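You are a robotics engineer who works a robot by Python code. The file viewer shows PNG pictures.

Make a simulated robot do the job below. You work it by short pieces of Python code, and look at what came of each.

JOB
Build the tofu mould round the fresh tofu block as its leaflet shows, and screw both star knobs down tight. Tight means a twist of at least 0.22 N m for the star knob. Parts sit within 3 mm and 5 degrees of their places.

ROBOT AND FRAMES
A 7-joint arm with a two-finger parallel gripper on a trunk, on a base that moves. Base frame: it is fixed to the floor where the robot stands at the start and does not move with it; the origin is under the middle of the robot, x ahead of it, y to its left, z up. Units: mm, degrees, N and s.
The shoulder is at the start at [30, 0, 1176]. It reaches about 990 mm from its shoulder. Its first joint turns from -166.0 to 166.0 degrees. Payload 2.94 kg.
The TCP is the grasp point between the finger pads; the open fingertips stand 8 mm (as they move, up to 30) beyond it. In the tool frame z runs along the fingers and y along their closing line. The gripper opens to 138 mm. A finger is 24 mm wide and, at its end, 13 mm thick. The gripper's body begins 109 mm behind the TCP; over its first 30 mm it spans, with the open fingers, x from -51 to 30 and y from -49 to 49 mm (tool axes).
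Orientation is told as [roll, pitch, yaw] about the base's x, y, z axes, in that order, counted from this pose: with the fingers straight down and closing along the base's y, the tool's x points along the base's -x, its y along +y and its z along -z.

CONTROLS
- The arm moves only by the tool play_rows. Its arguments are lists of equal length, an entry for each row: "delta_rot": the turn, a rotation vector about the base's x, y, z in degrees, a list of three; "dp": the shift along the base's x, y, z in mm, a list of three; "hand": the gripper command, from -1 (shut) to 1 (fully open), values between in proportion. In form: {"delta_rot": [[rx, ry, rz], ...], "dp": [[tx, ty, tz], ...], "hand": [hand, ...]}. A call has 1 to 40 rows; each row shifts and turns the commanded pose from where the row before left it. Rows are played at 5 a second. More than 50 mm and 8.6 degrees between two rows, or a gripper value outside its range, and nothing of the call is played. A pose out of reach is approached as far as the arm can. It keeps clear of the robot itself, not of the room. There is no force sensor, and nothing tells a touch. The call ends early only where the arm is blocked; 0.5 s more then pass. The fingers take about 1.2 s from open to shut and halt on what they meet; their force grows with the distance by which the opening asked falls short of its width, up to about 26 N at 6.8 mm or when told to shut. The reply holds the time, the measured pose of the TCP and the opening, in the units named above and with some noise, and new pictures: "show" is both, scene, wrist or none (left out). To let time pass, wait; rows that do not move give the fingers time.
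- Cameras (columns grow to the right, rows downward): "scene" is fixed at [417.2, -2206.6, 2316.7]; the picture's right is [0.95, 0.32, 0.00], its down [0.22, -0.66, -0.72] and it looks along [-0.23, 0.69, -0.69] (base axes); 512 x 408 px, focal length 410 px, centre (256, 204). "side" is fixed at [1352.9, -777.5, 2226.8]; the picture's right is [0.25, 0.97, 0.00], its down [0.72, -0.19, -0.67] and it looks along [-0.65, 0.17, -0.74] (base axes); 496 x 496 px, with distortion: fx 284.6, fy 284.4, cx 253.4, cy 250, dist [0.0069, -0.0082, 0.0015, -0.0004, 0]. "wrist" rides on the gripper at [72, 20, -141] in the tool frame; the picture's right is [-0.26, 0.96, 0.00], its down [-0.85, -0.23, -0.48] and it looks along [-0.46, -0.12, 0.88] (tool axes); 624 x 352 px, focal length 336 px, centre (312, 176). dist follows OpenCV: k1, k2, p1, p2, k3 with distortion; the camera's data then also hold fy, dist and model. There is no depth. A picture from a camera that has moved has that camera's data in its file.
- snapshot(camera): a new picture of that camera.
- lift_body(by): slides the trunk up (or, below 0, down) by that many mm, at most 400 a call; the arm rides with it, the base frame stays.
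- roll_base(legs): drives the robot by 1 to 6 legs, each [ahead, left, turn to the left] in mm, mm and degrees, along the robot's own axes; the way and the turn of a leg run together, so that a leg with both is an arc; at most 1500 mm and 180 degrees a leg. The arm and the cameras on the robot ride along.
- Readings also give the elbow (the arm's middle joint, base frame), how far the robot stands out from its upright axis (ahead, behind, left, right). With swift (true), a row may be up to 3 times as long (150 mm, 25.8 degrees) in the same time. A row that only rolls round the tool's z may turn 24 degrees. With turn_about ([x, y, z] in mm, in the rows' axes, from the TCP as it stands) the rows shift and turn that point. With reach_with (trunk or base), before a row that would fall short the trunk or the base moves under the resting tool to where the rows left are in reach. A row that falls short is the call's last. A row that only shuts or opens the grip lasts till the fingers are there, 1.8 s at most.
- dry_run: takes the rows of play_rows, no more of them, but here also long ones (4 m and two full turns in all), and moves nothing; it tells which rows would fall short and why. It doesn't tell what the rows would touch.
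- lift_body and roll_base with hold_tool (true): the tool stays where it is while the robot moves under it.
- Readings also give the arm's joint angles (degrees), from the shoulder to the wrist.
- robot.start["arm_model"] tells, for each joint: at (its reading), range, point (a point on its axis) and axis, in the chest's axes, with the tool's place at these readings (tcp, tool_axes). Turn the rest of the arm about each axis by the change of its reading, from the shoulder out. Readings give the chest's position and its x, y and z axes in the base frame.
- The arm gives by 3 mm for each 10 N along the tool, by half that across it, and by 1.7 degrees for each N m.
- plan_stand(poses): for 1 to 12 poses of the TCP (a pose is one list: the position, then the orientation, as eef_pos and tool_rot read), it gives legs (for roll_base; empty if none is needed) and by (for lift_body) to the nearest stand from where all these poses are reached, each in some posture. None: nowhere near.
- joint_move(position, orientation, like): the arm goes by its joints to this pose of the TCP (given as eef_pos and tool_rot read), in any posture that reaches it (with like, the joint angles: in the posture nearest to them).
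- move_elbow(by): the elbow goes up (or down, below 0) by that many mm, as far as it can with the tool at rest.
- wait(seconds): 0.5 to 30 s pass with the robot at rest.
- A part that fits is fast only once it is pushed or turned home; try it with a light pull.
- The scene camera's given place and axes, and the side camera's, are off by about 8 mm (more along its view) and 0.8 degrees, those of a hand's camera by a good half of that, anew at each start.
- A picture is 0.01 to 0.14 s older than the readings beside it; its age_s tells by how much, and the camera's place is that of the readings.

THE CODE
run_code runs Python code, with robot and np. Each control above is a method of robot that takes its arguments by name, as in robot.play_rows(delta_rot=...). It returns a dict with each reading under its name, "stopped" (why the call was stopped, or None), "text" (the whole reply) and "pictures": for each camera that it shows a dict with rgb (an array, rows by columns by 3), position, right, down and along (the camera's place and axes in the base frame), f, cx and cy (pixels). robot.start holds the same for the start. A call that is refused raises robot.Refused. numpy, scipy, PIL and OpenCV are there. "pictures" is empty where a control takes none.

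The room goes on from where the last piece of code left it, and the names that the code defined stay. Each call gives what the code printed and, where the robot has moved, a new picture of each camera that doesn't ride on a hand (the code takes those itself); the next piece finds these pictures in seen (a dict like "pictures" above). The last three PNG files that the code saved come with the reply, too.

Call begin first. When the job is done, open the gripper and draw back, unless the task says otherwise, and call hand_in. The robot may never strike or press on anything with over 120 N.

Request:
begin()

```text
The code runs in /workdir/runs/start0.
time: 0.0
eef_pos: [432.1, -184.9, 1126.5]
tool_rot: [-0.1, 0.0, -0.1]
grip_width: 137.9
joint angles: [16.7, 12.8, -9.2, 103.1, 2.2, 64.3, -26.7]
elbow: [137.2, -35.1, 1521.1]
trunk travel left (down, up): [-396.0, 57.0]
robot x, y, heading: [-1.6, -3.7, -0.2]
stands out: [483.0, 283.0, 283.0, 283.0]
chest position: [0.6, 0.1, 1176.1]
chest axes: [[1.0, 0.0, 0.0], [0.0, 1.0, 0.0], [0.0, 0.0, 1.0]]
at 0 s; pictures: scene, side
```

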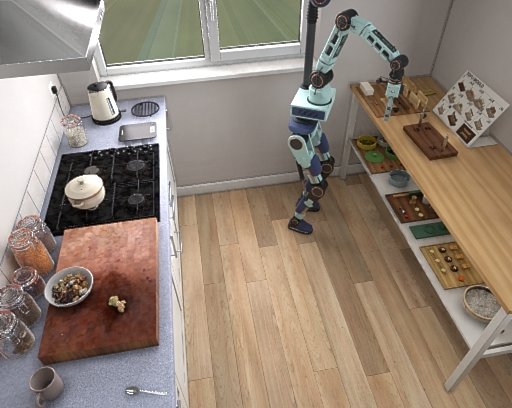

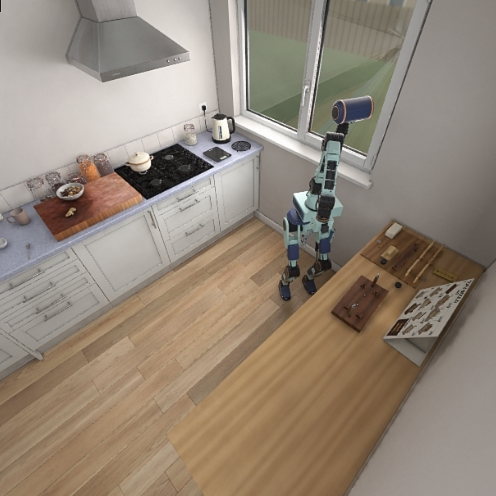

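```python
from PIL import Image
import cv2
print({k:v for k,v in robot.start.items() if k not in ('pictures','text')})
for k,p in robot.start['pictures'].items():
    print(k,{a:b for a,b in p.items() if a!='rgb'})
r=robot.snapshot(camera='wrist')
print(r['text'])
p=r['pictures']['wrist']
print({a:b for a,b in p.items() if a!='rgb'})
Image.fromarray(p['rgb']).resize((1248,704),Image.LANCZOS).save('w.png')
Image.fromarray(robot.start['pictures']['scene']['rgb']).crop((330,40,512,200)).resize((1092,960),Image.LANCZOS).save('s.png')
Image.fromarray(robot.start['pictures']['side']['rgb']).crop((320,205,496,375)).resize((1056,1020),Image.LANCZOS).save('d.png')
```

```text
{'stopped': None, 'time': 0.0, 'eef_pos': [432.1, -184.9, 1126.5], 'tool_rot': [-0.1, 0.0, -0.1], 'grip_width': 137.9, 'joint angles': [16.7, 12.8, -9.2, 103.1, 2.2, 64.3, -26.7], 'elbow': [137.2, -35.1, 1521.1], 'trunk travel left (down, up)': [-396.0, 57.0], 'robot x, y, heading': [-1.6, -3.7, -0.2], 'stands out': [483.0, 283.0, 283.0, 283.0], 'chest position': [0.6, 0.1, 1176.1], 'chest axes': [[1.0, 0.0, 0.0], [0.0, 1.0, 0.0], [0.0, 0.0, 1.0]], 'arm_model': {'at': [16.75, 12.78, -9.18, 103.11, 2.25, 64.28, -26.68], 'range': [[-164.0, 164.0], [-84.0, 118.0], [-147.0, 147.0], [2.0, 147.0], [-164.0, 164.0], [-115.0, 115.0], [-172.0, 172.0]], 'point': [[30.0, 0.0, -140.0], [30.0, 0.0, 0.0], [52.9, -6.9, 105.3], [136.2, -37.7, 343.6], [240.2, -88.4, 325.8], [431.8, -184.7, 222.5], [431.8, -184.7, 152.5]], 'axis': [[0.0, 0.0, -1.0], [0.2882, 0.9576, 0.0], [0.2118, -0.0637, 0.9752], [0.4335, 0.9005, -0.0353], [0.805, -0.4046, -0.4339], [0.449, 0.8935, 0.0], [0.0, 0.0, -1.0]], 'slides': [False, False, False, False, False, False, False], 'tcp': [431.8, -184.7, -49.5], 'tool_axes': [[-1.0, 0.0001, 0.0], [0.0001,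 1.0, 0.0], [0.0, 0.0, -1.0]]}}
scene {'position': array([  417.2, -2206.6,  2316.7]), 'right': array([0.9489, 0.3155, 0.    ]), 'down': array([ 0.2177, -0.655 , -0.7236]), 'along': array([-0.2283,  0.6867, -0.6902]), 'f': 410.5, 'cx': 256.0, 'cy': 204.0, 'age_s': 0.087}
wrist {'position': array([ 358. , -164.7, 1269.6]), 'right': array([2.616e-01, 9.651e-01, 4.000e-04]), 'down': array([ 0.8486, -0.2301,  0.4763]), 'along': array([ 0.4598, -0.1242, -0.8793]), 'f': 336.2, 'cx': 312.0, 'cy': 176.0, 'age_s': 0.089}
side {'position': array([1352.9, -777.5, 2226.8]), 'right': array([0.2532, 0.9674, 0.    ]), 'down': array([ 0.7199, -0.1884, -0.668 ]), 'along': array([-0.6463,  0.1691, -0.7441]), 'f': 284.6, 'cx': 253.4, 'cy': 250.0, 'fy': 284.4, 'dist': array([ 0.0069, -0.0082,  0.0015, -0.0004,  0.    ]), 'model': 'radial', 'age_s': 0.092}
taken
{'position': array([ 358. , -164.7, 1269.6]), 'right': array([2.616e-01, 9.651e-01, 4.000e-04]), 'down': array([ 0.8486, -0.2301,  0.4763]), 'along': array([ 0.4598, -0.1242, -0.8793]), 'f': 336.2, 'cx': 312.0, 'cy': 176.0, 'age_s': 0.089}
at 0 s; pictures: w.png, s.png, d.png
```

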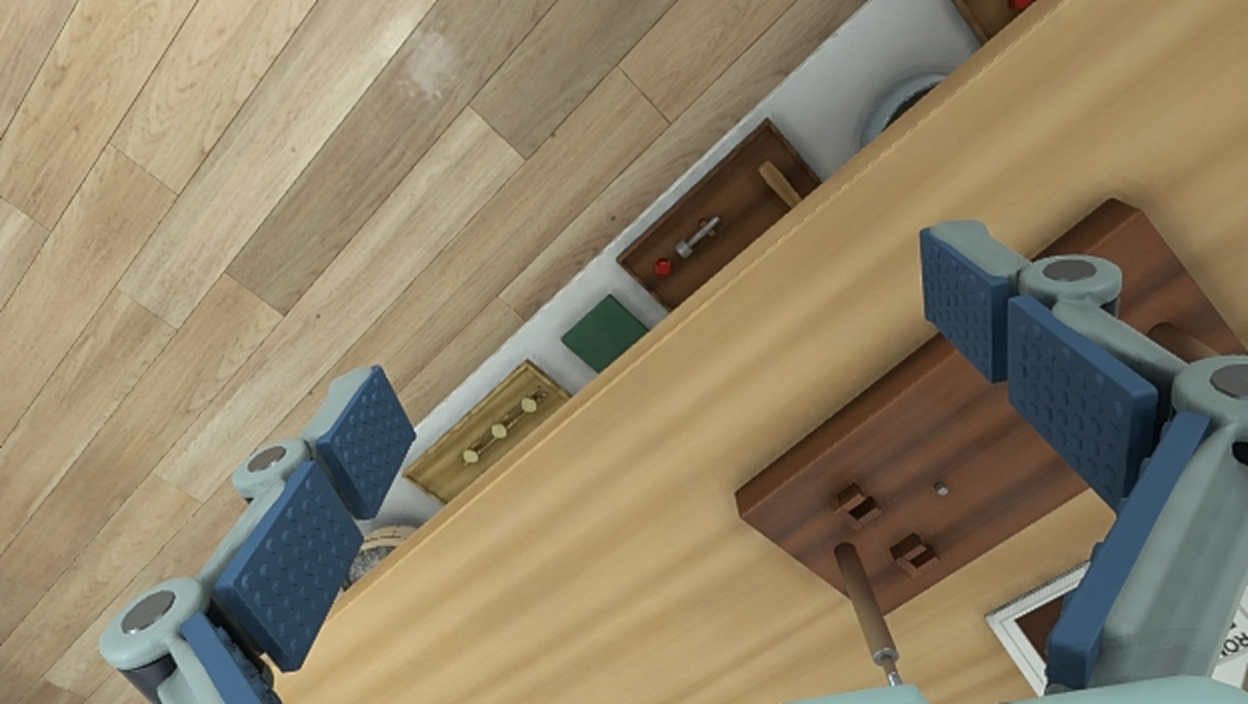

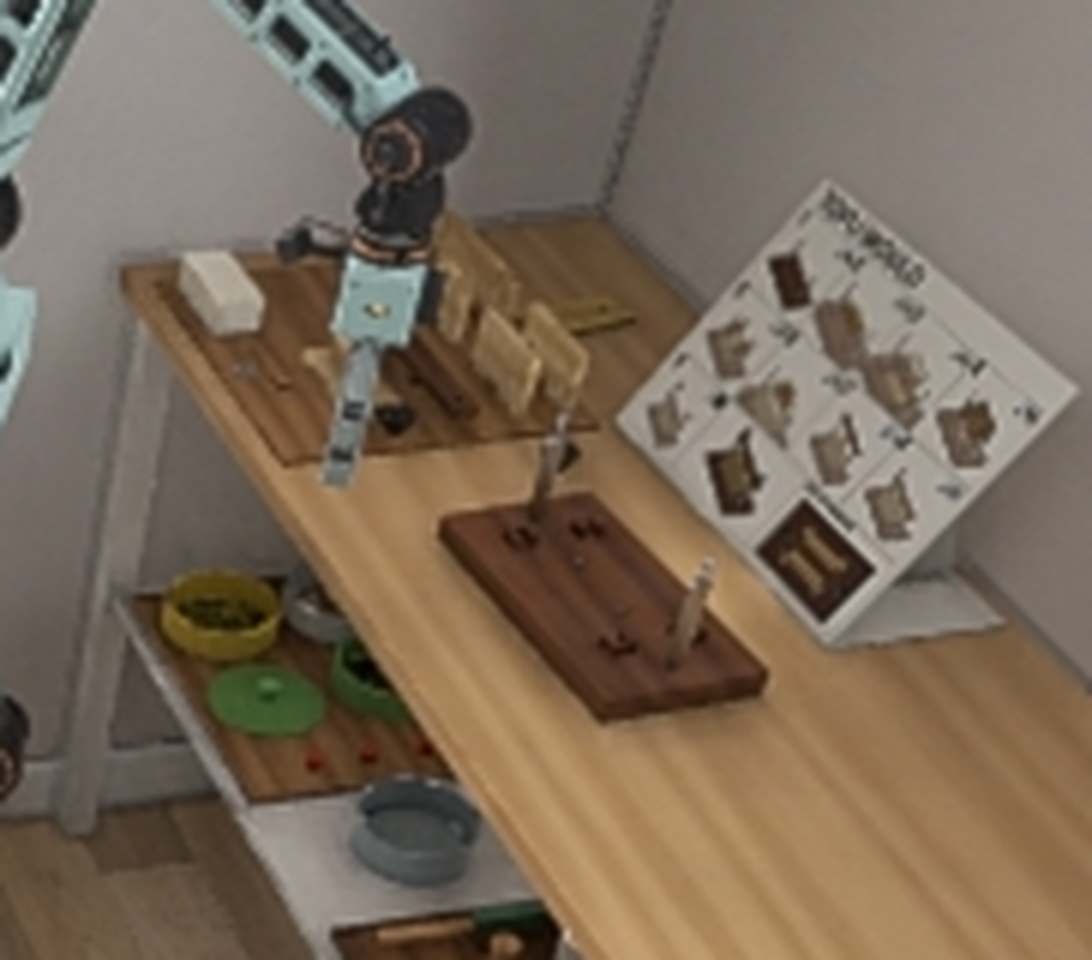

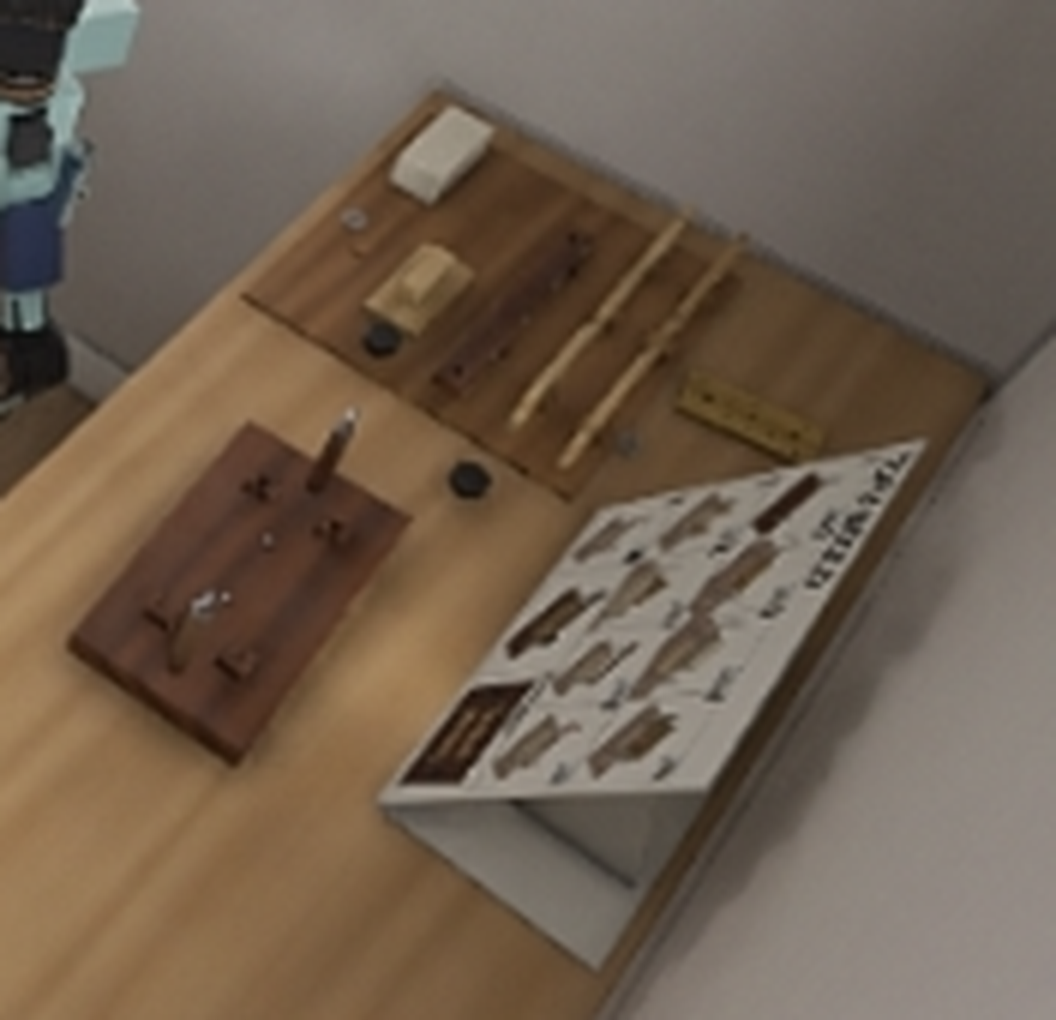

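```python
import os, pickle
from scipy.spatial.transform import Rotation as Rot
np.set_printoptions(precision=2,suppress=True,linewidth=150)
R0=np.diag([-1.,1,-1])
def rpy2R(rpy): return Rot.from_euler('xyz',rpy,degrees=True).as_matrix()@R0
def R2rpy(R): return Rot.from_matrix(R@R0.T).as_euler('xyz',degrees=True)
def ray(p,uv):
    u,v=uv
    if 'dist' in p:
        K=np.array([[p['f'],0,p['cx']],[0,p['fy'],p['cy']],[0,0,1]])
        x,y=cv2.undistortPoints(np.array([[[u,v]]],float),K,np.array(p['dist']))[0,0]
    else:
        x=(u-p['cx'])/p['f'];y=(v-p['cy'])/p['f']
    d=x*np.array(p['right'])+y*np.array(p['down'])+np.array(p['along'])
    return np.array(p['position'],float),d/np.linalg.norm(d)
def onz(p,uv,z):
    o,d=ray(p,uv);return o+d*(z-o[2])/d[2]
def tri(obs):
    A=np.zeros((3,3));b=np.zeros(3);rs=[]
    for p,uv in obs:
        o,d=ray(p,uv);M=np.eye(3)-np.outer(d,d);A+=M;b+=M@o;rs.append((o,M))
    X=np.linalg.solve(A,b)
    return X,np.array([np.linalg.norm(M@(X-o)) for o,M in rs])
def proj(p,X):
    X=np.asarray(X,float)-np.array(p['position'])
    z=X@np.array(p['along']);x=X@np.array(p['right'])/z;y=X@np.array(p['down'])/z
    return np.stack([p['cx']+p['f']*x,p['cy']+p['f']*y],-1)
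sc=robot.start['pictures']['scene'];sd=robot.start['pictures']['side'];w0=p
S=lambda u,v:(330+u/6,40+v/6)
D=lambda u,v:(320+u/6,205+v/6)
for n,a,b in [('leaf TL',(828,178),(925,438)),('leaf TR',(1078,393),(708,792)),('leaf BR',(828,642),(380,800)),('leaf BL',(617,418),(603,508)),
 ('base c1',(440,520),(250,422)),('base c2',(590,492),(411,518)),('base c3',(767,675),(240,755)),('base c4',(603,705),(70,635)),('tofu',(222,275),(445,145)),('table corner',(122,268),(437,90)),('table corner2',(600,212),(992,378)),('post1',(566,408),(353,410)),('post2',(709,562),(228,595)),('knob',(568,455),(468,478)),('knob2',(395,415),(380,338))]:
    print(n,*tri([(sc,S(*a)),(sd,D(*b))]))
```

```text
leaf TL [ 877.53  344.75 1224.58] [5.48 5.48]
leaf TR [1071.02   13.09 1212.59] [0.42 0.42]
leaf BR [946.48 -47.58 965.22] [2.63 2.63]
leaf BL [753.37 291.38 970.01] [2.02 2.02]
base c1 [591.08  37.39 969.59] [1.08 1.08]
base c2 [727.28 112.12 983.4 ] [1.65 1.65]
base c3 [ 888.31 -138.6   976.16] [1.22 1.22]
base c4 [ 751.24 -216.11  964.54] [0.61 0.61]
tofu [328.54 400.36 999.83] [9.35 9.35]
table corner [211.51 485.62 950.47] [5.97 5.97]
table corner2 [723.01 723.72 986.68] [6.73 6.73]
post1 [ 676.28   44.84 1101.31] [5.8 5.8]
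post2 [ 806.33 -135.94 1079.93] [2.07 2.07]
knob [703.69 183.89 981.33] [0.5 0.5]
knob2 [533.96 204.24 978.49] [4.9 4.9]
at 0 s; pictures: none, as the robot has not moved
```

```python
class St: pass
st=St(); st.pos=np.array(robot.start['eef_pos'],float); st.R=rpy2R(robot.start['tool_rot']); st.hand=1.0; st.last=robot.start
st.cpos=st.pos.copy(); st.cR=st.R.copy()
def upd(r):
    if 'eef_pos' in r:
        st.pos=np.array(r['eef_pos'],float); st.R=rpy2R(r['tool_rot']); st.last=r
    return r
def info(r=None):
    r=r or st.last
    print('t',r['time'],'pos',r['eef_pos'],'rot',r['tool_rot'],'grip',r['grip_width'],'q',r['joint angles'],'stopped',r['stopped'])
r=upd(robot.play_rows(delta_rot=[[0,0,0]]*4,dp=[[0,0,30]]*4,hand=[1]*4))
print(r['text'])
print(robot.plan_stand(poses=[[328,400,980,0,0,30],[806,-136,1150,0,0,30],[806,-136,1000,0,0,30],[650,450,1100,0,0,30]]))
```

```text
time: 1.3
eef_pos: [432.0, -183.3, 1247.5]
tool_rot: [-0.1, 0.0, -0.1]
grip_width: 137.9
joint angles: [16.6, 9.2, -9.3, 87.5, 1.5, 83.3, -26.0]
elbow: [113.7, -31.2, 1524.0]
joints allow a turn about the tool's z of: [200.0, -150.0]
trunk travel left (down, up): [-396.0, 57.0]
robot x, y, heading: [-1.6, -3.7, -0.2]
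stands out: [483.0, 283.0, 283.0, 283.0]
chest position: [0.6, 0.1, 1176.0]
chest axes: [[1.0, 0.0, 0.0], [0.0, 1.0, 0.0], [0.0, 0.0, 1.0]]
{'stopped': None, 'text': 'legs: None\nby: None', 'legs': None, 'by': None, 'pictures': {}}
at 1 s; pictures: scene, side
```

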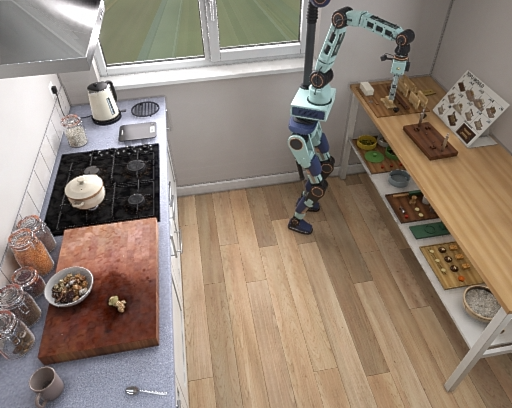

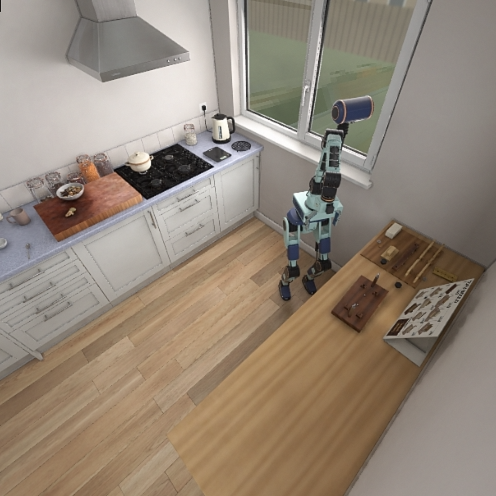

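```python
for P in [[328,400,980,0,0,30],[806,-136,1150,0,0,30],[806,-136,1000,0,0,30],[650,450,1100,0,0,30],[740,-51,1100,0,0,30],[676,45,1100,0,0,30]]:
    print(P,robot.plan_stand(poses=[P])['text'].replace('\n',' '))
am=robot.start['arm_model']
pts=np.array(am['point']);print(np.linalg.norm(pts[3]-pts[1]),np.linalg.norm(pts[5]-pts[3]),np.linalg.norm(pts[5]-np.array(am['tcp'])))
for i in range(4):
    info(upd(robot.wait(seconds=0.5)))
print(robot.dry_run(delta_rot=[[0,0,30]],dp=[[374,47,-100]],hand=[1])['text'])
```

```text
[328, 400, 980, 0, 0, 30] legs: [] by: 0.0
[806, -136, 1150, 0, 0, 30] legs: [[300.0, -300.0, 0.0]] by: 0.0
[806, -136, 1000, 0, 0, 30] legs: [[225.0, -150.0, 0.0]] by: 0.0
[650, 450, 1100, 0, 0, 30] legs: [[150.0, 0.0, 0.0], [0.0, 0.0, 15.0]] by: 0.0
[740, -51, 1100, 0, 0, 30] legs: [[225.0, -150.0, 0.0]] by: 0.0
[676, 45, 1100, 0, 0, 30] legs: [[150.0, 0.0, 0.0]] by: 0.0
361.6084761174716 351.6440956421706 272.0
t 1.8 pos [432.1, -183.6, 1247.4] rot [-0.1, 0.0, -0.1] grip 137.9 q [16.6, 9.3, -9.4, 87.5, 1.5, 83.4, -26.0] stopped None
t 2.3 pos [432.2, -183.6, 1247.3] rot [-0.1, 0.0, -0.1] grip 137.9 q [16.6, 9.3, -9.4, 87.5, 1.5, 83.4, -26.0] stopped None
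t 2.8 pos [432.2, -183.6, 1247.3] rot [-0.1, 0.0, -0.1] grip 137.9 q [16.6, 9.3, -9.4, 87.5, 1.5, 83.4, -26.0] stopped None
t 3.3 pos [432.2, -183.6, 1247.3] rot [-0.1, 0.0, -0.1] grip 137.9 q [16.6, 9.3, -9.4, 87.5, 1.5, 83.4, -26.0] stopped None
would fall short: row 1 (row 1: the arm is stretched; short by 145.0 mm and 12.0 degrees; no clear posture reaches the last pose from here; it does with the base 200.0 mm ahead and 0.0 to the left; with reach_with the robot looks for a place from which the rows are in reach)
at 3 s; pictures: scene, side
```

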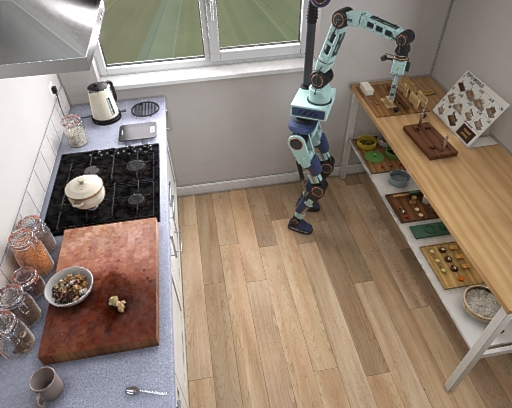

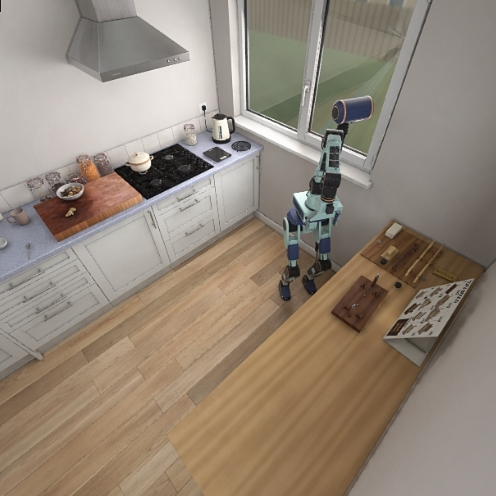

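```python
for uv in [(1065,0),(800,215),(570,405),(345,592)]:
    print(onz(w0,(uv[0]/2,uv[1]/2),950))
for uv in [(615,260),(865,0),(400,440)]:
    print('shelf',onz(w0,(uv[0]/2,uv[1]/2),550))
print(onz(sc,(447,390),0),onz(sc,(343,178),0))
print(tri([(sc,(506,315)),(sd,(168,435))]))
for uv in [(168,435),(250,351),(340,270),(391,221)]: print(onz(sd,uv,950))
```

```text
[411.    13.52 950.  ]
[ 474.34 -107.31  950.  ]
[ 549.99 -248.17  950.  ]
[ 652.68 -438.04  950.  ]
shelf [ 617.19 -245.18  550.  ]
shelf [427.71  53.49 550.  ]
shelf [ 783.99 -583.75  550.  ]
[1126.84 -985.26    0.  ] [269.86 651.85   0.  ]
(array([ 1070.1 , -1061.07,   879.9 ]), array([12.06, 12.06]))
[ 1075.22 -1040.04   950.  ]
[ 839.66 -659.21  950.  ]
[515.43 -50.88 950.  ]
[223.89 461.85 950.  ]
at 3 s; pictures: none, as the robot has not moved
```

```python
def snap(name='w.png',scale=2,rot=False):
    r=robot.snapshot(camera='wrist');p=r['pictures']['wrist']
    p=dict(p);p['tpos']=st.pos.copy();p['tR']=st.R.copy()
    im=Image.fromarray(p['rgb']).resize((624*scale,352*scale),Image.LANCZOS)
    if rot: im=im.rotate(180)
    if name: im.save(name)
    return p
w1=snap()
print(tri([(sd,D(70,635)),(w0,(737/2,495/2))]),tri([(sc,S(603,705)),(w0,(737/2,495/2))]))
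print(tri([(sd,D(250,422)),(w0,(1113/2,199/2))]),tri([(sc,S(440,520)),(w0,(1113/2,199/2))]))
```

```text
(array([ 706.79, -172.21,  871.76]), array([2.1, 2.1])) (array([ 736.29, -158.84,  893.72]), array([37.6, 37.6]))
(array([539.42,  89.12, 880.06]), array([4.44, 4.44])) (array([563.46,  85.46, 914.58]), array([39.17, 39.17]))
at 3 s; pictures: w.png
```

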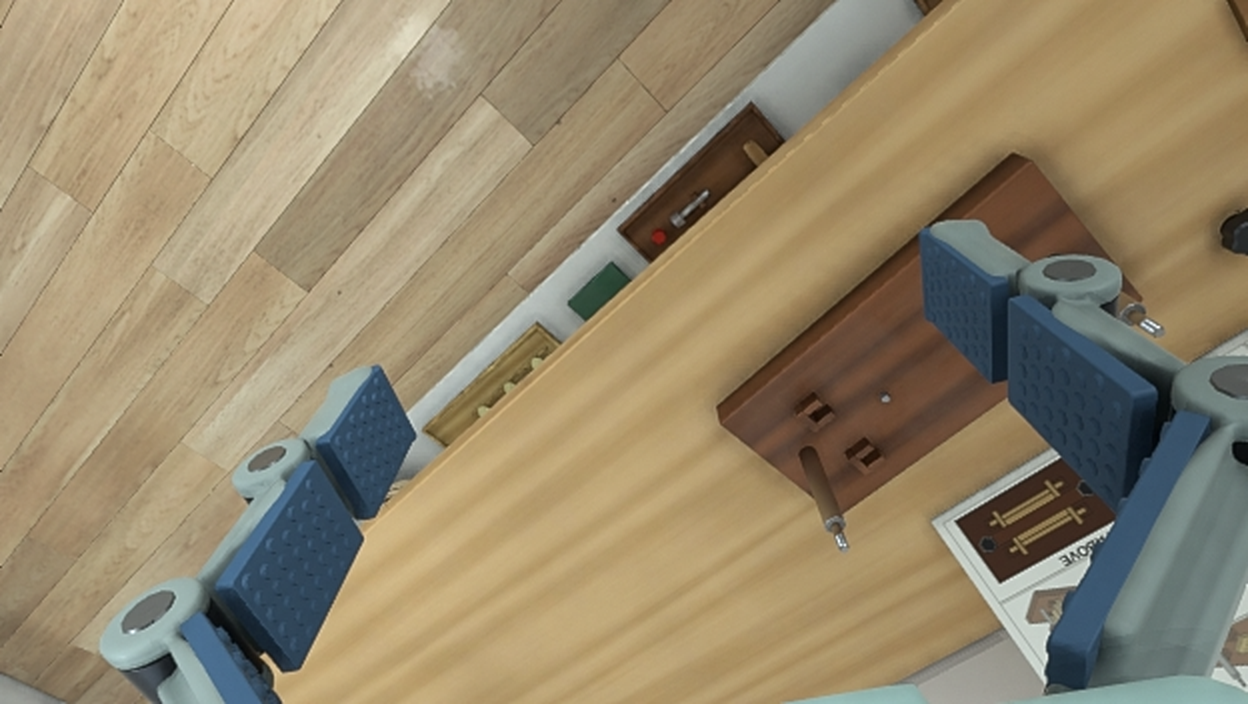

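```python
H=lambda u,v:(u/2,v/2)
print(tri([(w0,H(737,495)),(w1,H(719,406))]))
print(tri([(w0,H(941,489)),(w1,H(885,398))]))
print(tri([(w0,H(1113,199)),(w1,H(1014,153))]))
print(tri([(w0,H(987,617)),(w1,H(932,522))]))
for z in (840,860,880):
  n=np.array([np.cos(np.radians(29)),np.sin(np.radians(29)),0])
  print(z,[round(onz(w0,H(*uv),z)@n) for uv in [(1065,0),(800,215),(570,405),(345,592)]],[round(onz(w1,H(*uv),z)@n) for uv in [(955,0),(650,268),(400,495)]],[round(onz(sd,uv,z)@n) for uv in [(168,435),(250,351),(391,221)]])
```

```text
(array([ 699.33, -169.76,  881.54]), array([0.4, 0.4]))
(array([719.46, -28.91, 895.67]), array([0.05, 0.05]))
(array([542.22,  90.16, 870.67]), array([0.51, 0.51]))
(array([909.03,  14.93, 862.51]), array([0.66, 0.66]))
840 [412, 407, 405, 402] [406, 403, 405] [404, 381, 386]
860 [403, 399, 397, 394] [400, 397, 399] [410, 387, 392]
880 [395, 391, 389, 386] [394, 391, 393] [416, 393, 399]
at 3 s; pictures: none, as the robot has not moved
```

```python
r=upd(robot.roll_base(legs=[[0,0,29],[85,-120,0]]))
print(r['text'])
w2=snap()
```

```text
time: 6.7
eef_pos: [600.1, -12.1, 1248.4]
tool_rot: [0.1, 0.0, 29.4]
grip_width: 137.9
joint angles: [16.6, 9.3, -9.4, 87.5, 1.5, 83.4, -26.0]
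elbow: [244.8, -35.0, 1527.1]
trunk travel left (down, up): [-396.0, 57.0]
robot x, y, heading: [130.6, -64.3, 29.6]
stands out: [484.0, 283.0, 283.0, 283.0]
chest position: [132.6, -63.2, 1176.1]
chest axes: [[0.8715, 0.4905, -0.0002], [-0.4905, 0.8715, 0.0001], [0.0002, 0.0, 1.0]]
at 7 s; pictures: scene, side, w.png
```

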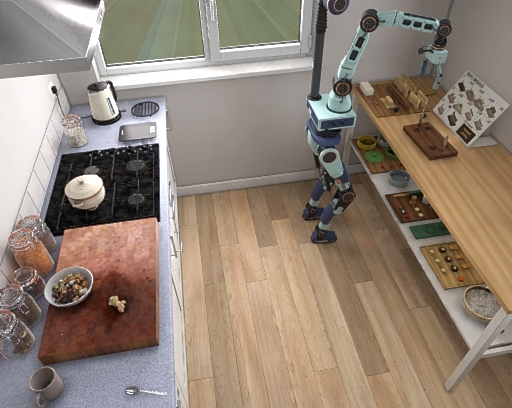

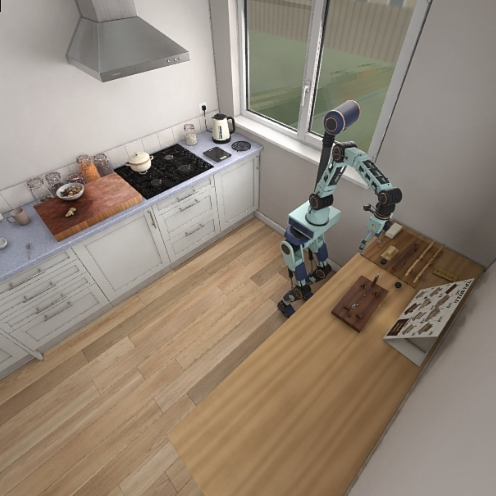

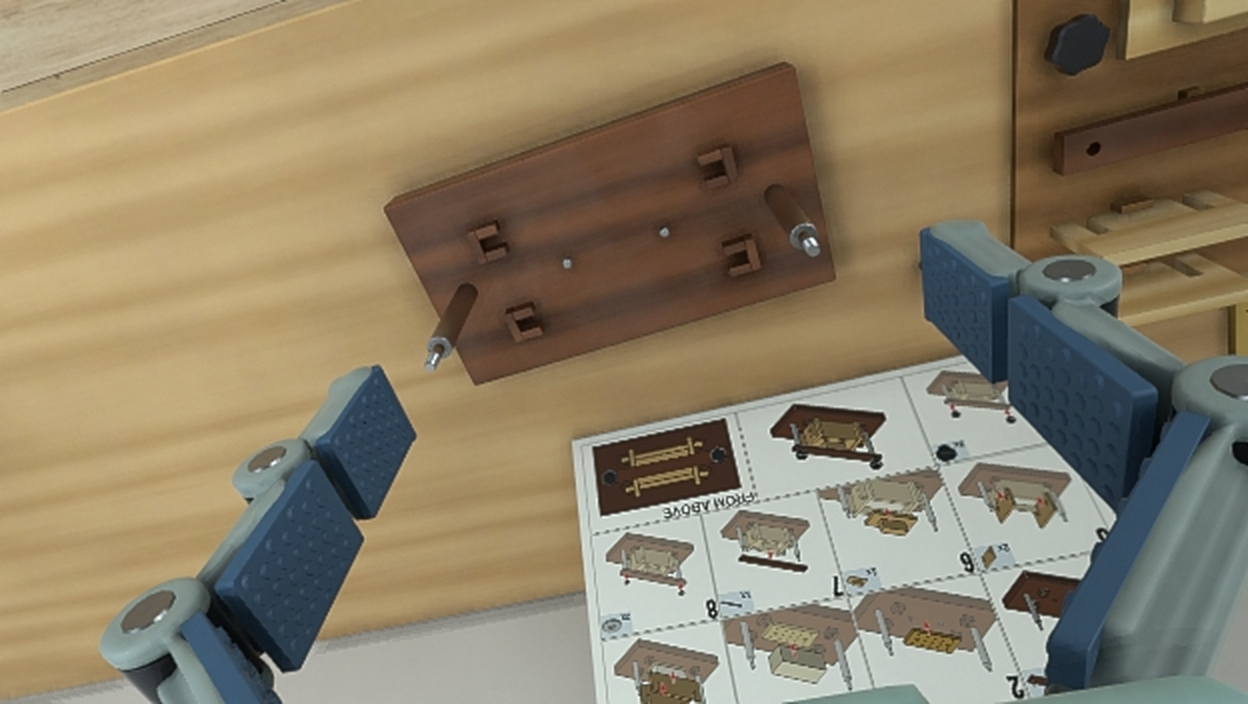

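```python
TH=29.0
Rb=Rot.from_euler('z',TH,degrees=True).as_matrix()
def B(a,b,z): return Rb@np.array([a,b,z],float)
def toB(X): return np.asarray(X,float)@Rb
# camera in tool frame from readings
def camtool(p):
    Rc=np.stack([p['right'],p['down'],p['along']],1)
    return p['tR'].T@(np.array(p['position'])-p['tpos']), p['tR'].T@Rc
print(camtool(w1),camtool(w2))
Ct,CR=camtool(w1)
def plan(pos,R,hand=None,step=35,rstep=7,start=None):
    p0,Ra=start or (st.pos,st.R)
    d=np.asarray(pos,float)-p0
    rv=Rot.from_matrix(R@Ra.T).as_rotvec(degrees=True)
    n=int(max(1,np.ceil(np.linalg.norm(d)/step),np.ceil(np.linalg.norm(rv)/rstep)))
    h=st.hand if hand is None else hand
    return [list(map(float,rv/n))]*n,[list(map(float,d/n))]*n,[float(h)]*n
def play(dr,dp,hd,**k):
    for i in range(0,len(dr),40):
        r=upd(robot.play_rows(delta_rot=dr[i:i+40],dp=dp[i:i+40],hand=hd[i:i+40],**k))
        st.hand=hd[min(i+40,len(dr))-1]
        if r['stopped']: print('STOPPED',r['stopped']);break
    return r
def go(pos,R=None,hand=None,step=35,rstep=7,quiet=False,**k):
    R=st.R if R is None else R
    r=play(*plan(pos,R,hand,step,rstep),**k)
    e=st.pos-np.asarray(pos);er=Rot.from_matrix(st.R@R.T).as_rotvec(degrees=True)
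    if not quiet: print('at B',toB(st.pos),'err',toB(e),'rot err',toB(er),'grip',r['grip_width'],'q',r['joint angles'],'t',r['time'])
    return r
def dry(pos,R):
    dr,dp,hd=plan(pos,R,step=1e9,rstep=1e9)
    return robot.dry_run(delta_rot=dr,dp=dp,hand=hd)['text']
def campose(cpos,look,upref=(0,0,1)):
    al=np.asarray(look,float)-cpos;al/=np.linalg.norm(al)
    dn=np.asarray(upref,float);dn=dn-al*(dn@al);dn/=np.linalg.norm(dn)
    Rc=np.stack([np.cross(dn,al),dn,al],1)
    R=Rc@CR.T
    return cpos-R@Ct,R
print(tri([(w2,H(572,440)),(w1,H(932,522))]))
L0=np.array([875,213,990.]);print(toB(L0))
nL=B(-0.87,0,0.49)
P,R=campose(L0+nL*330+np.array([0,0,20]),L0)
print(toB(P),R2rpy(R),dry(P,R))
```

```text
(array([  73.03,   18.32, -142.03]), array([[-0.26, -0.85, -0.46],
       [ 0.97, -0.23, -0.12],
       [-0.  , -0.47,  0.88]])) (array([  72.38,   21.52, -139.96]), array([[-0.26, -0.85, -0.46],
       [ 0.96, -0.23, -0.13],
       [ 0.  , -0.48,  0.88]]))
(array([909.66,  15.29, 861.26]), array([0.92, 0.92]))
[ 868.56 -237.91  990.  ]
[ 716.64 -236.72 1084.71] [ -8.38 -28.19  46.2 ] every row is in reach
at 7 s; pictures: scene, side
```

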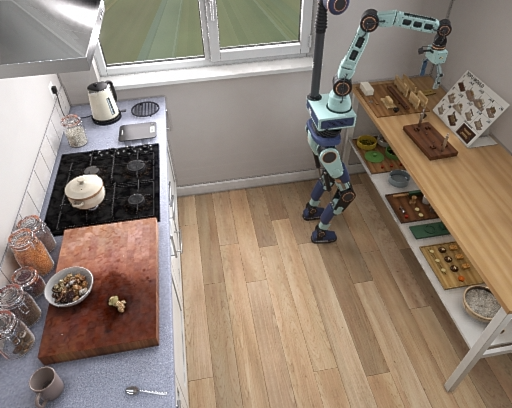

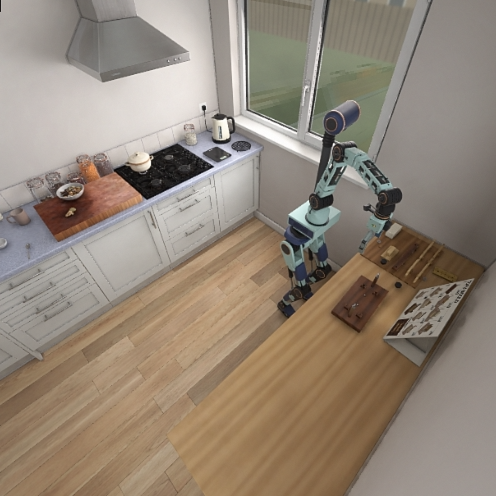

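```python
go(P,R)
w3=snap(scale=3,rot=True);print(camtool(w3)[0])
```

```text
at B [ 716.42 -235.56 1084.5 ] err [-0.22  1.16 -0.21] rot err [-0.1  -0.04 -0.15] grip 137.9 q [14.9, 23.6, 0.8, 101.2, 13.6, 27.2, -39.4] t 9.0
[  73.22   20.08 -141.25]
at 9 s; pictures: scene, side, w.png
```

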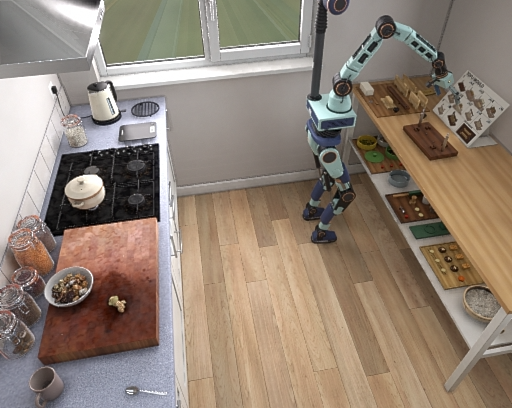

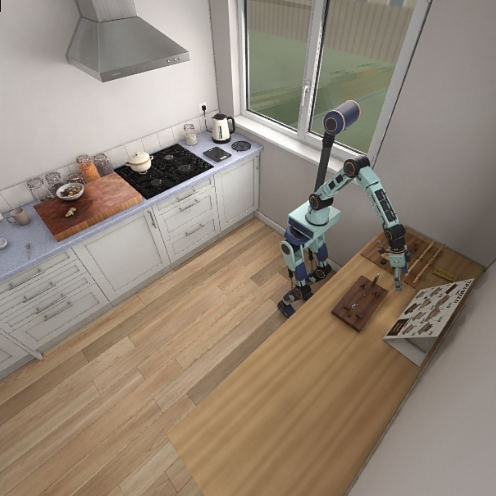

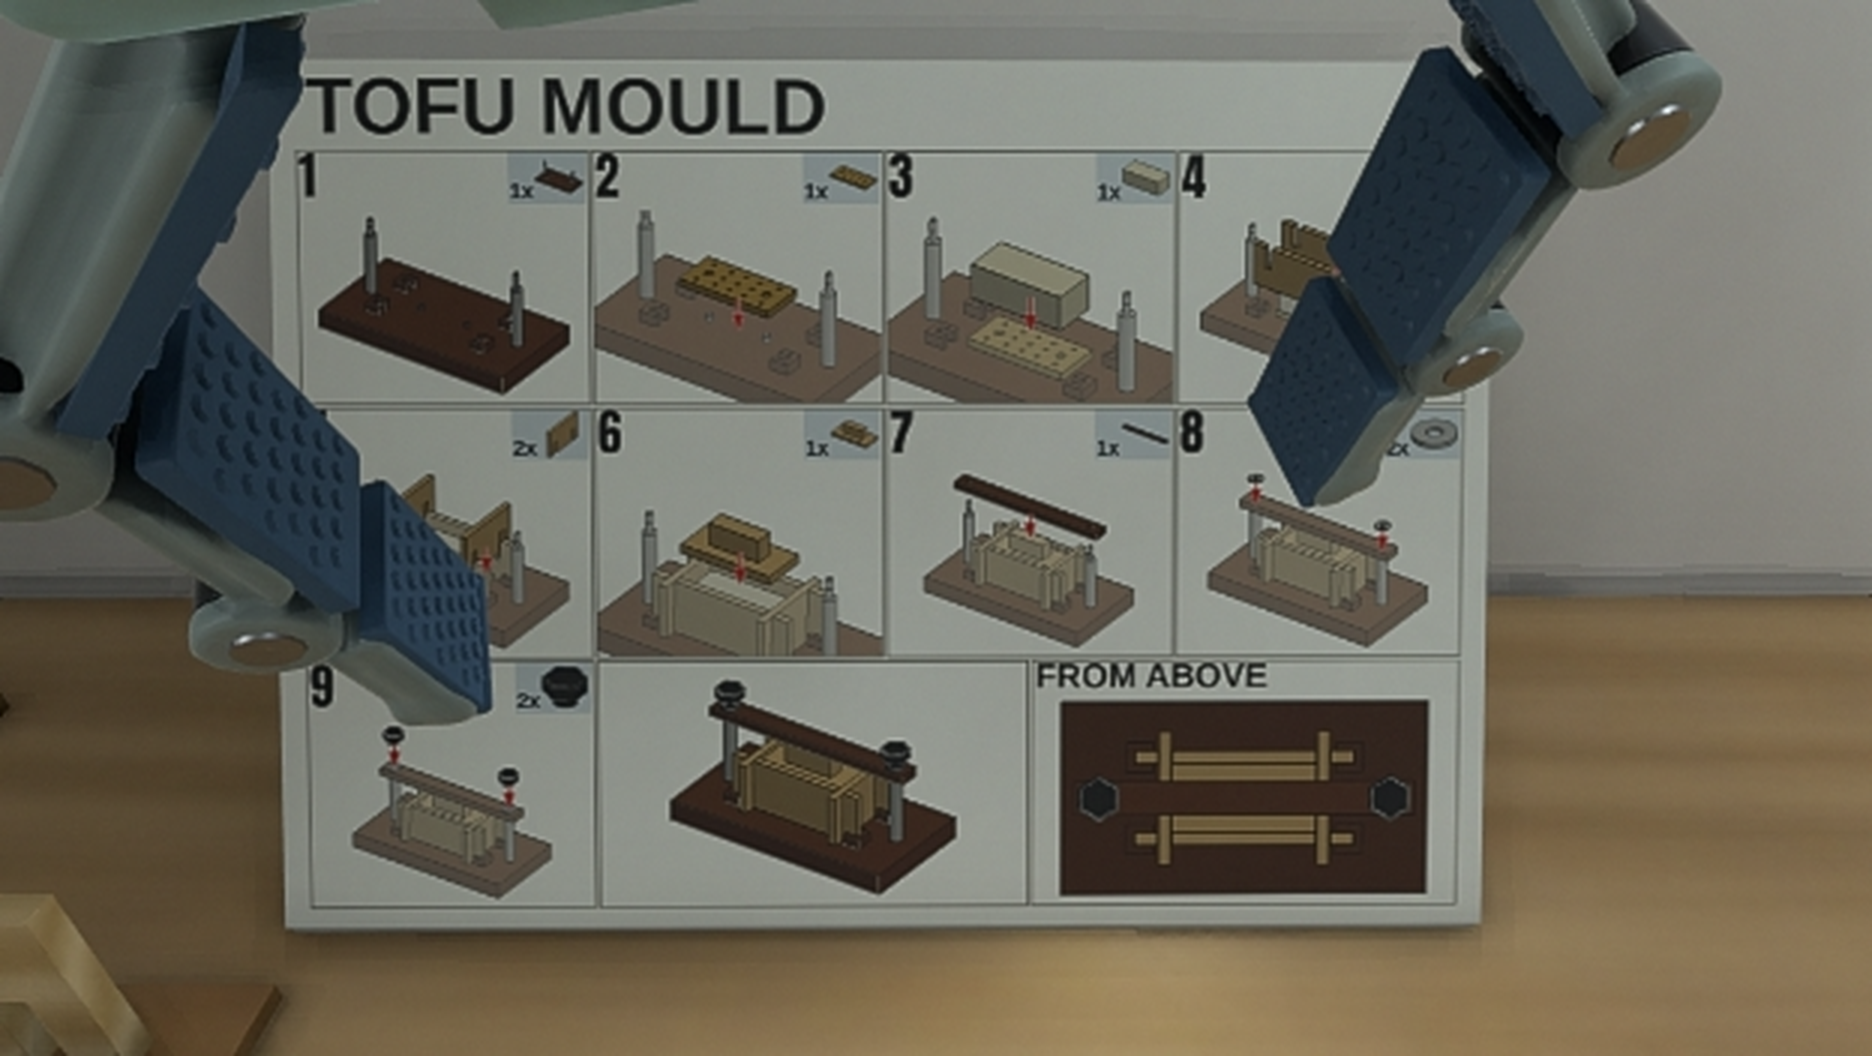

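```python
X1=tri([(w2,H(572,440)),(w3,(1481/3*-1+624,352-924/3))]);print(toB(X1[0]),X1[1])
def r180(u,v,s=3): return (624-u/s,352-v/s)
A,res=tri([(w2,H(714,609)),(w3,r180(1191,432))]);print('8',toB(A),res)
A,res=tri([(w2,H(968,563)),(w3,r180(609,432))]);print('6',toB(A),res)
A,res=tri([(w2,H(1017,687)),(w3,r180(607,176))]);print('2',toB(A),res)
```

```text
[ 799.4  -424.27  870.09] [2.27 2.27]
8 [ 882.03 -321.93 1018.52] [0.7 0.7]
6 [ 880.41 -128.18 1019.46] [0.13 0.13]
2 [ 925.21 -127.55 1091.13] [0.09 0.09]
at 9 s; pictures: none, as the robot has not moved
```

```python
nL=B(-0.848,0,0.53)
T=B(905,-330,1059)
P,R=campose(T+nL*235,T-np.array([0,0,15]));go(P,R)
w4=snap('w4.png',scale=3,rot=True);print(camtool(w4)[0])
T=B(875,-115,1010)
P,R=campose(T+nL*235+np.array([0,0,10]),T);go(P,R)
w5=snap('w5.png',scale=3,rot=True);print(camtool(w5)[0])
```

```text
at B [ 838.1  -329.99 1089.1 ] err [ 1.4  -1.18 -1.25] rot err [-0.15 -0.11  0.01] grip 137.9 q [19.3, 47.7, -0.7, 57.8, 11.7, 49.6, -40.1] t 10.5
[  72.46   21.42 -142.91]
at B [ 807.43 -113.25 1053.8 ] err [-0.84  0.56  0.21] rot err [-0.11 -0.17 -0.12] grip 137.9 q [-4.2, 37.5, -6.0, 82.9, 5.9, 32.0, -18.5] t 12.4
[  73.05   20.43 -142.95]
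at 12 s; pictures: scene, side, w4.png, w5.png
```

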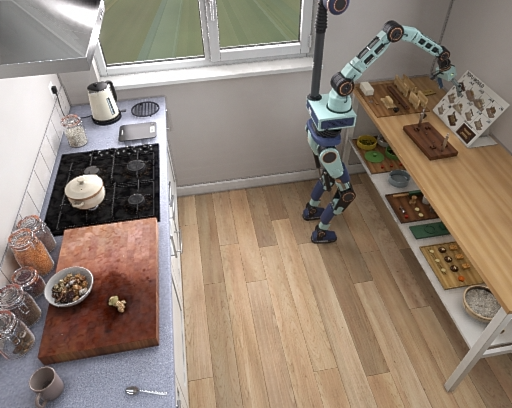

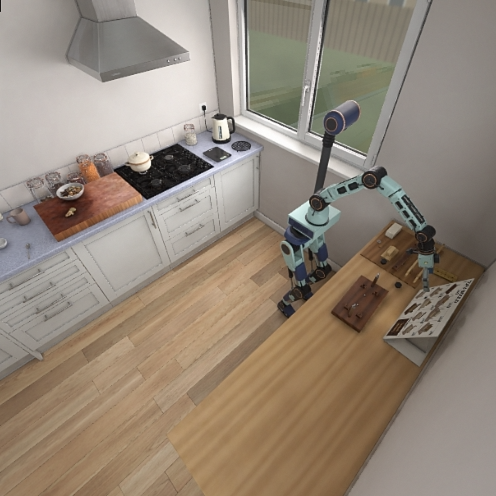

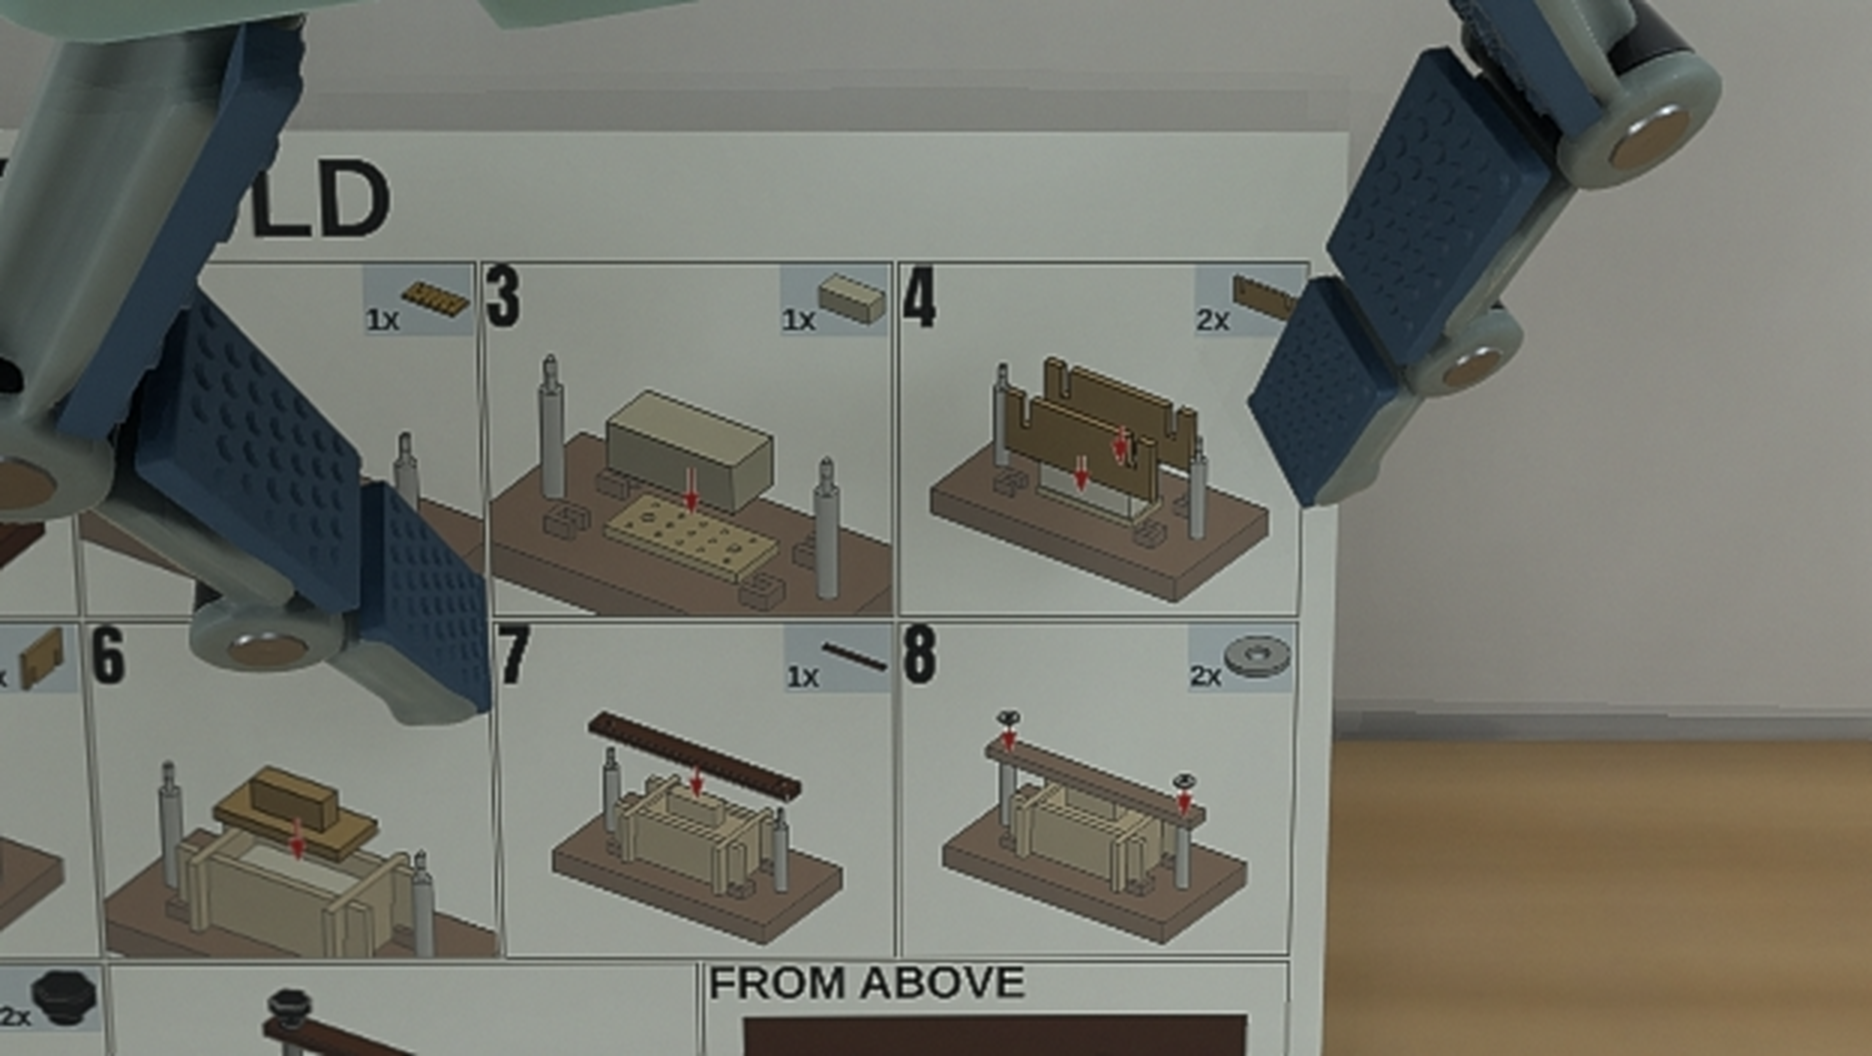

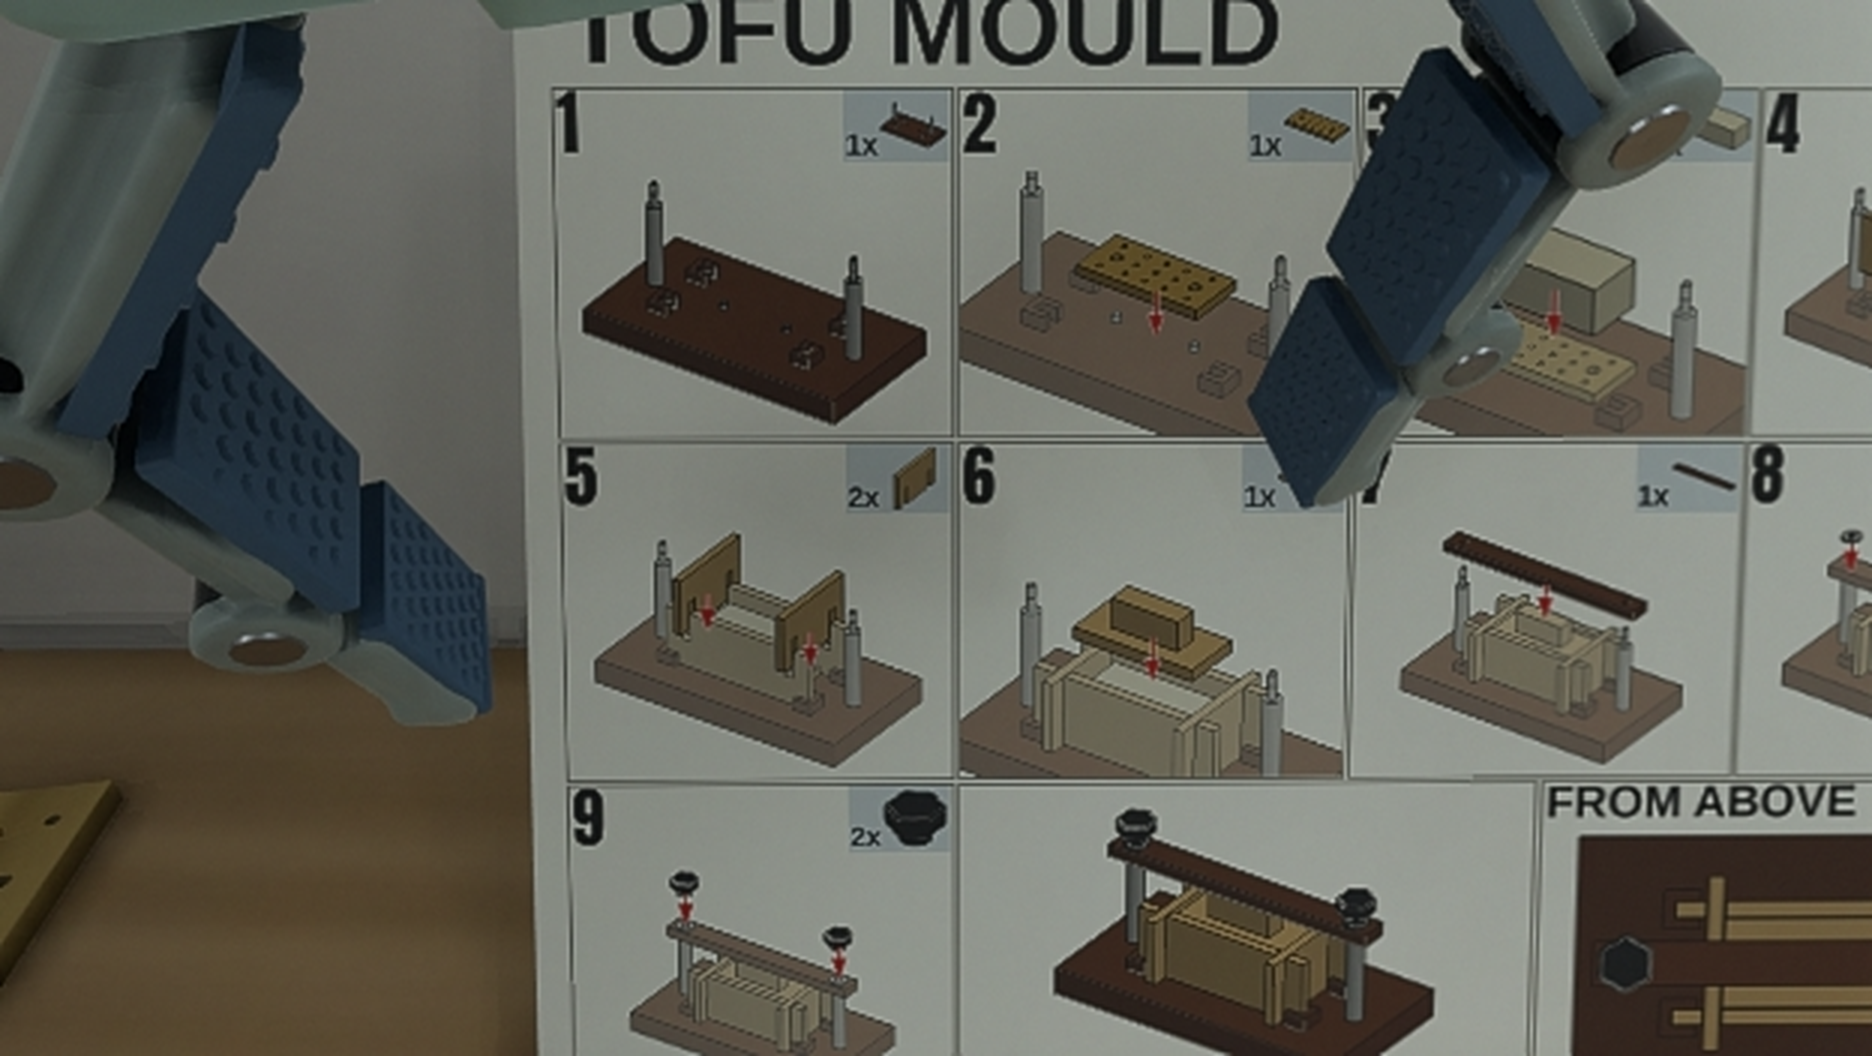

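```python
def Rd(yaw=0,pitch=0,roll=0):
    # tool down; angles in the bench frame
    return Rb@Rot.from_euler('z',yaw,degrees=True).as_matrix()@Rot.from_euler('y',pitch,degrees=True).as_matrix()@Rot.from_euler('x',roll,degrees=True).as_matrix()@R0
go(B(700,-110,1120),Rd(10,-10))
go(B(610,50,1130),Rd(15,5))
w6=snap('w6.png',scale=3,rot=True);print(camtool(w6)[0])
go(B(470,60,1080),Rd(15,5))
w7=snap('w7.png',scale=3,rot=True);print(camtool(w7)[0])
```

```text
at B [ 699.06 -111.15 1119.8 ] err [-0.94 -1.15 -0.2 ] rot err [ 0.21 -0.06  0.23] grip 137.9 q [-4.3, 27.8, -6.8, 82.9, 6.2, 59.7, -14.0] t 13.7
at B [ 609.71   49.63 1131.1 ] err [-0.29 -0.37  1.1 ] rot err [-0.01  0.41 -0.21] grip 137.9 q [-20.1, 28.9, -2.8, 78.6, 1.9, 77.8, 2.6] t 15.4
[  73.47   20.35 -141.48]
at B [ 470.29   60.48 1078.6 ] err [ 0.29  0.48 -1.4 ] rot err [ 0.08 -0.29 -0.2 ] grip 137.9 q [-26.2, 12.7, -0.3, 111.8, 1.1, 60.2, 10.8] t 16.9
[  72.05   21.3  -141.57]
at 17 s; pictures: scene, side, w6.png, w7.png
```

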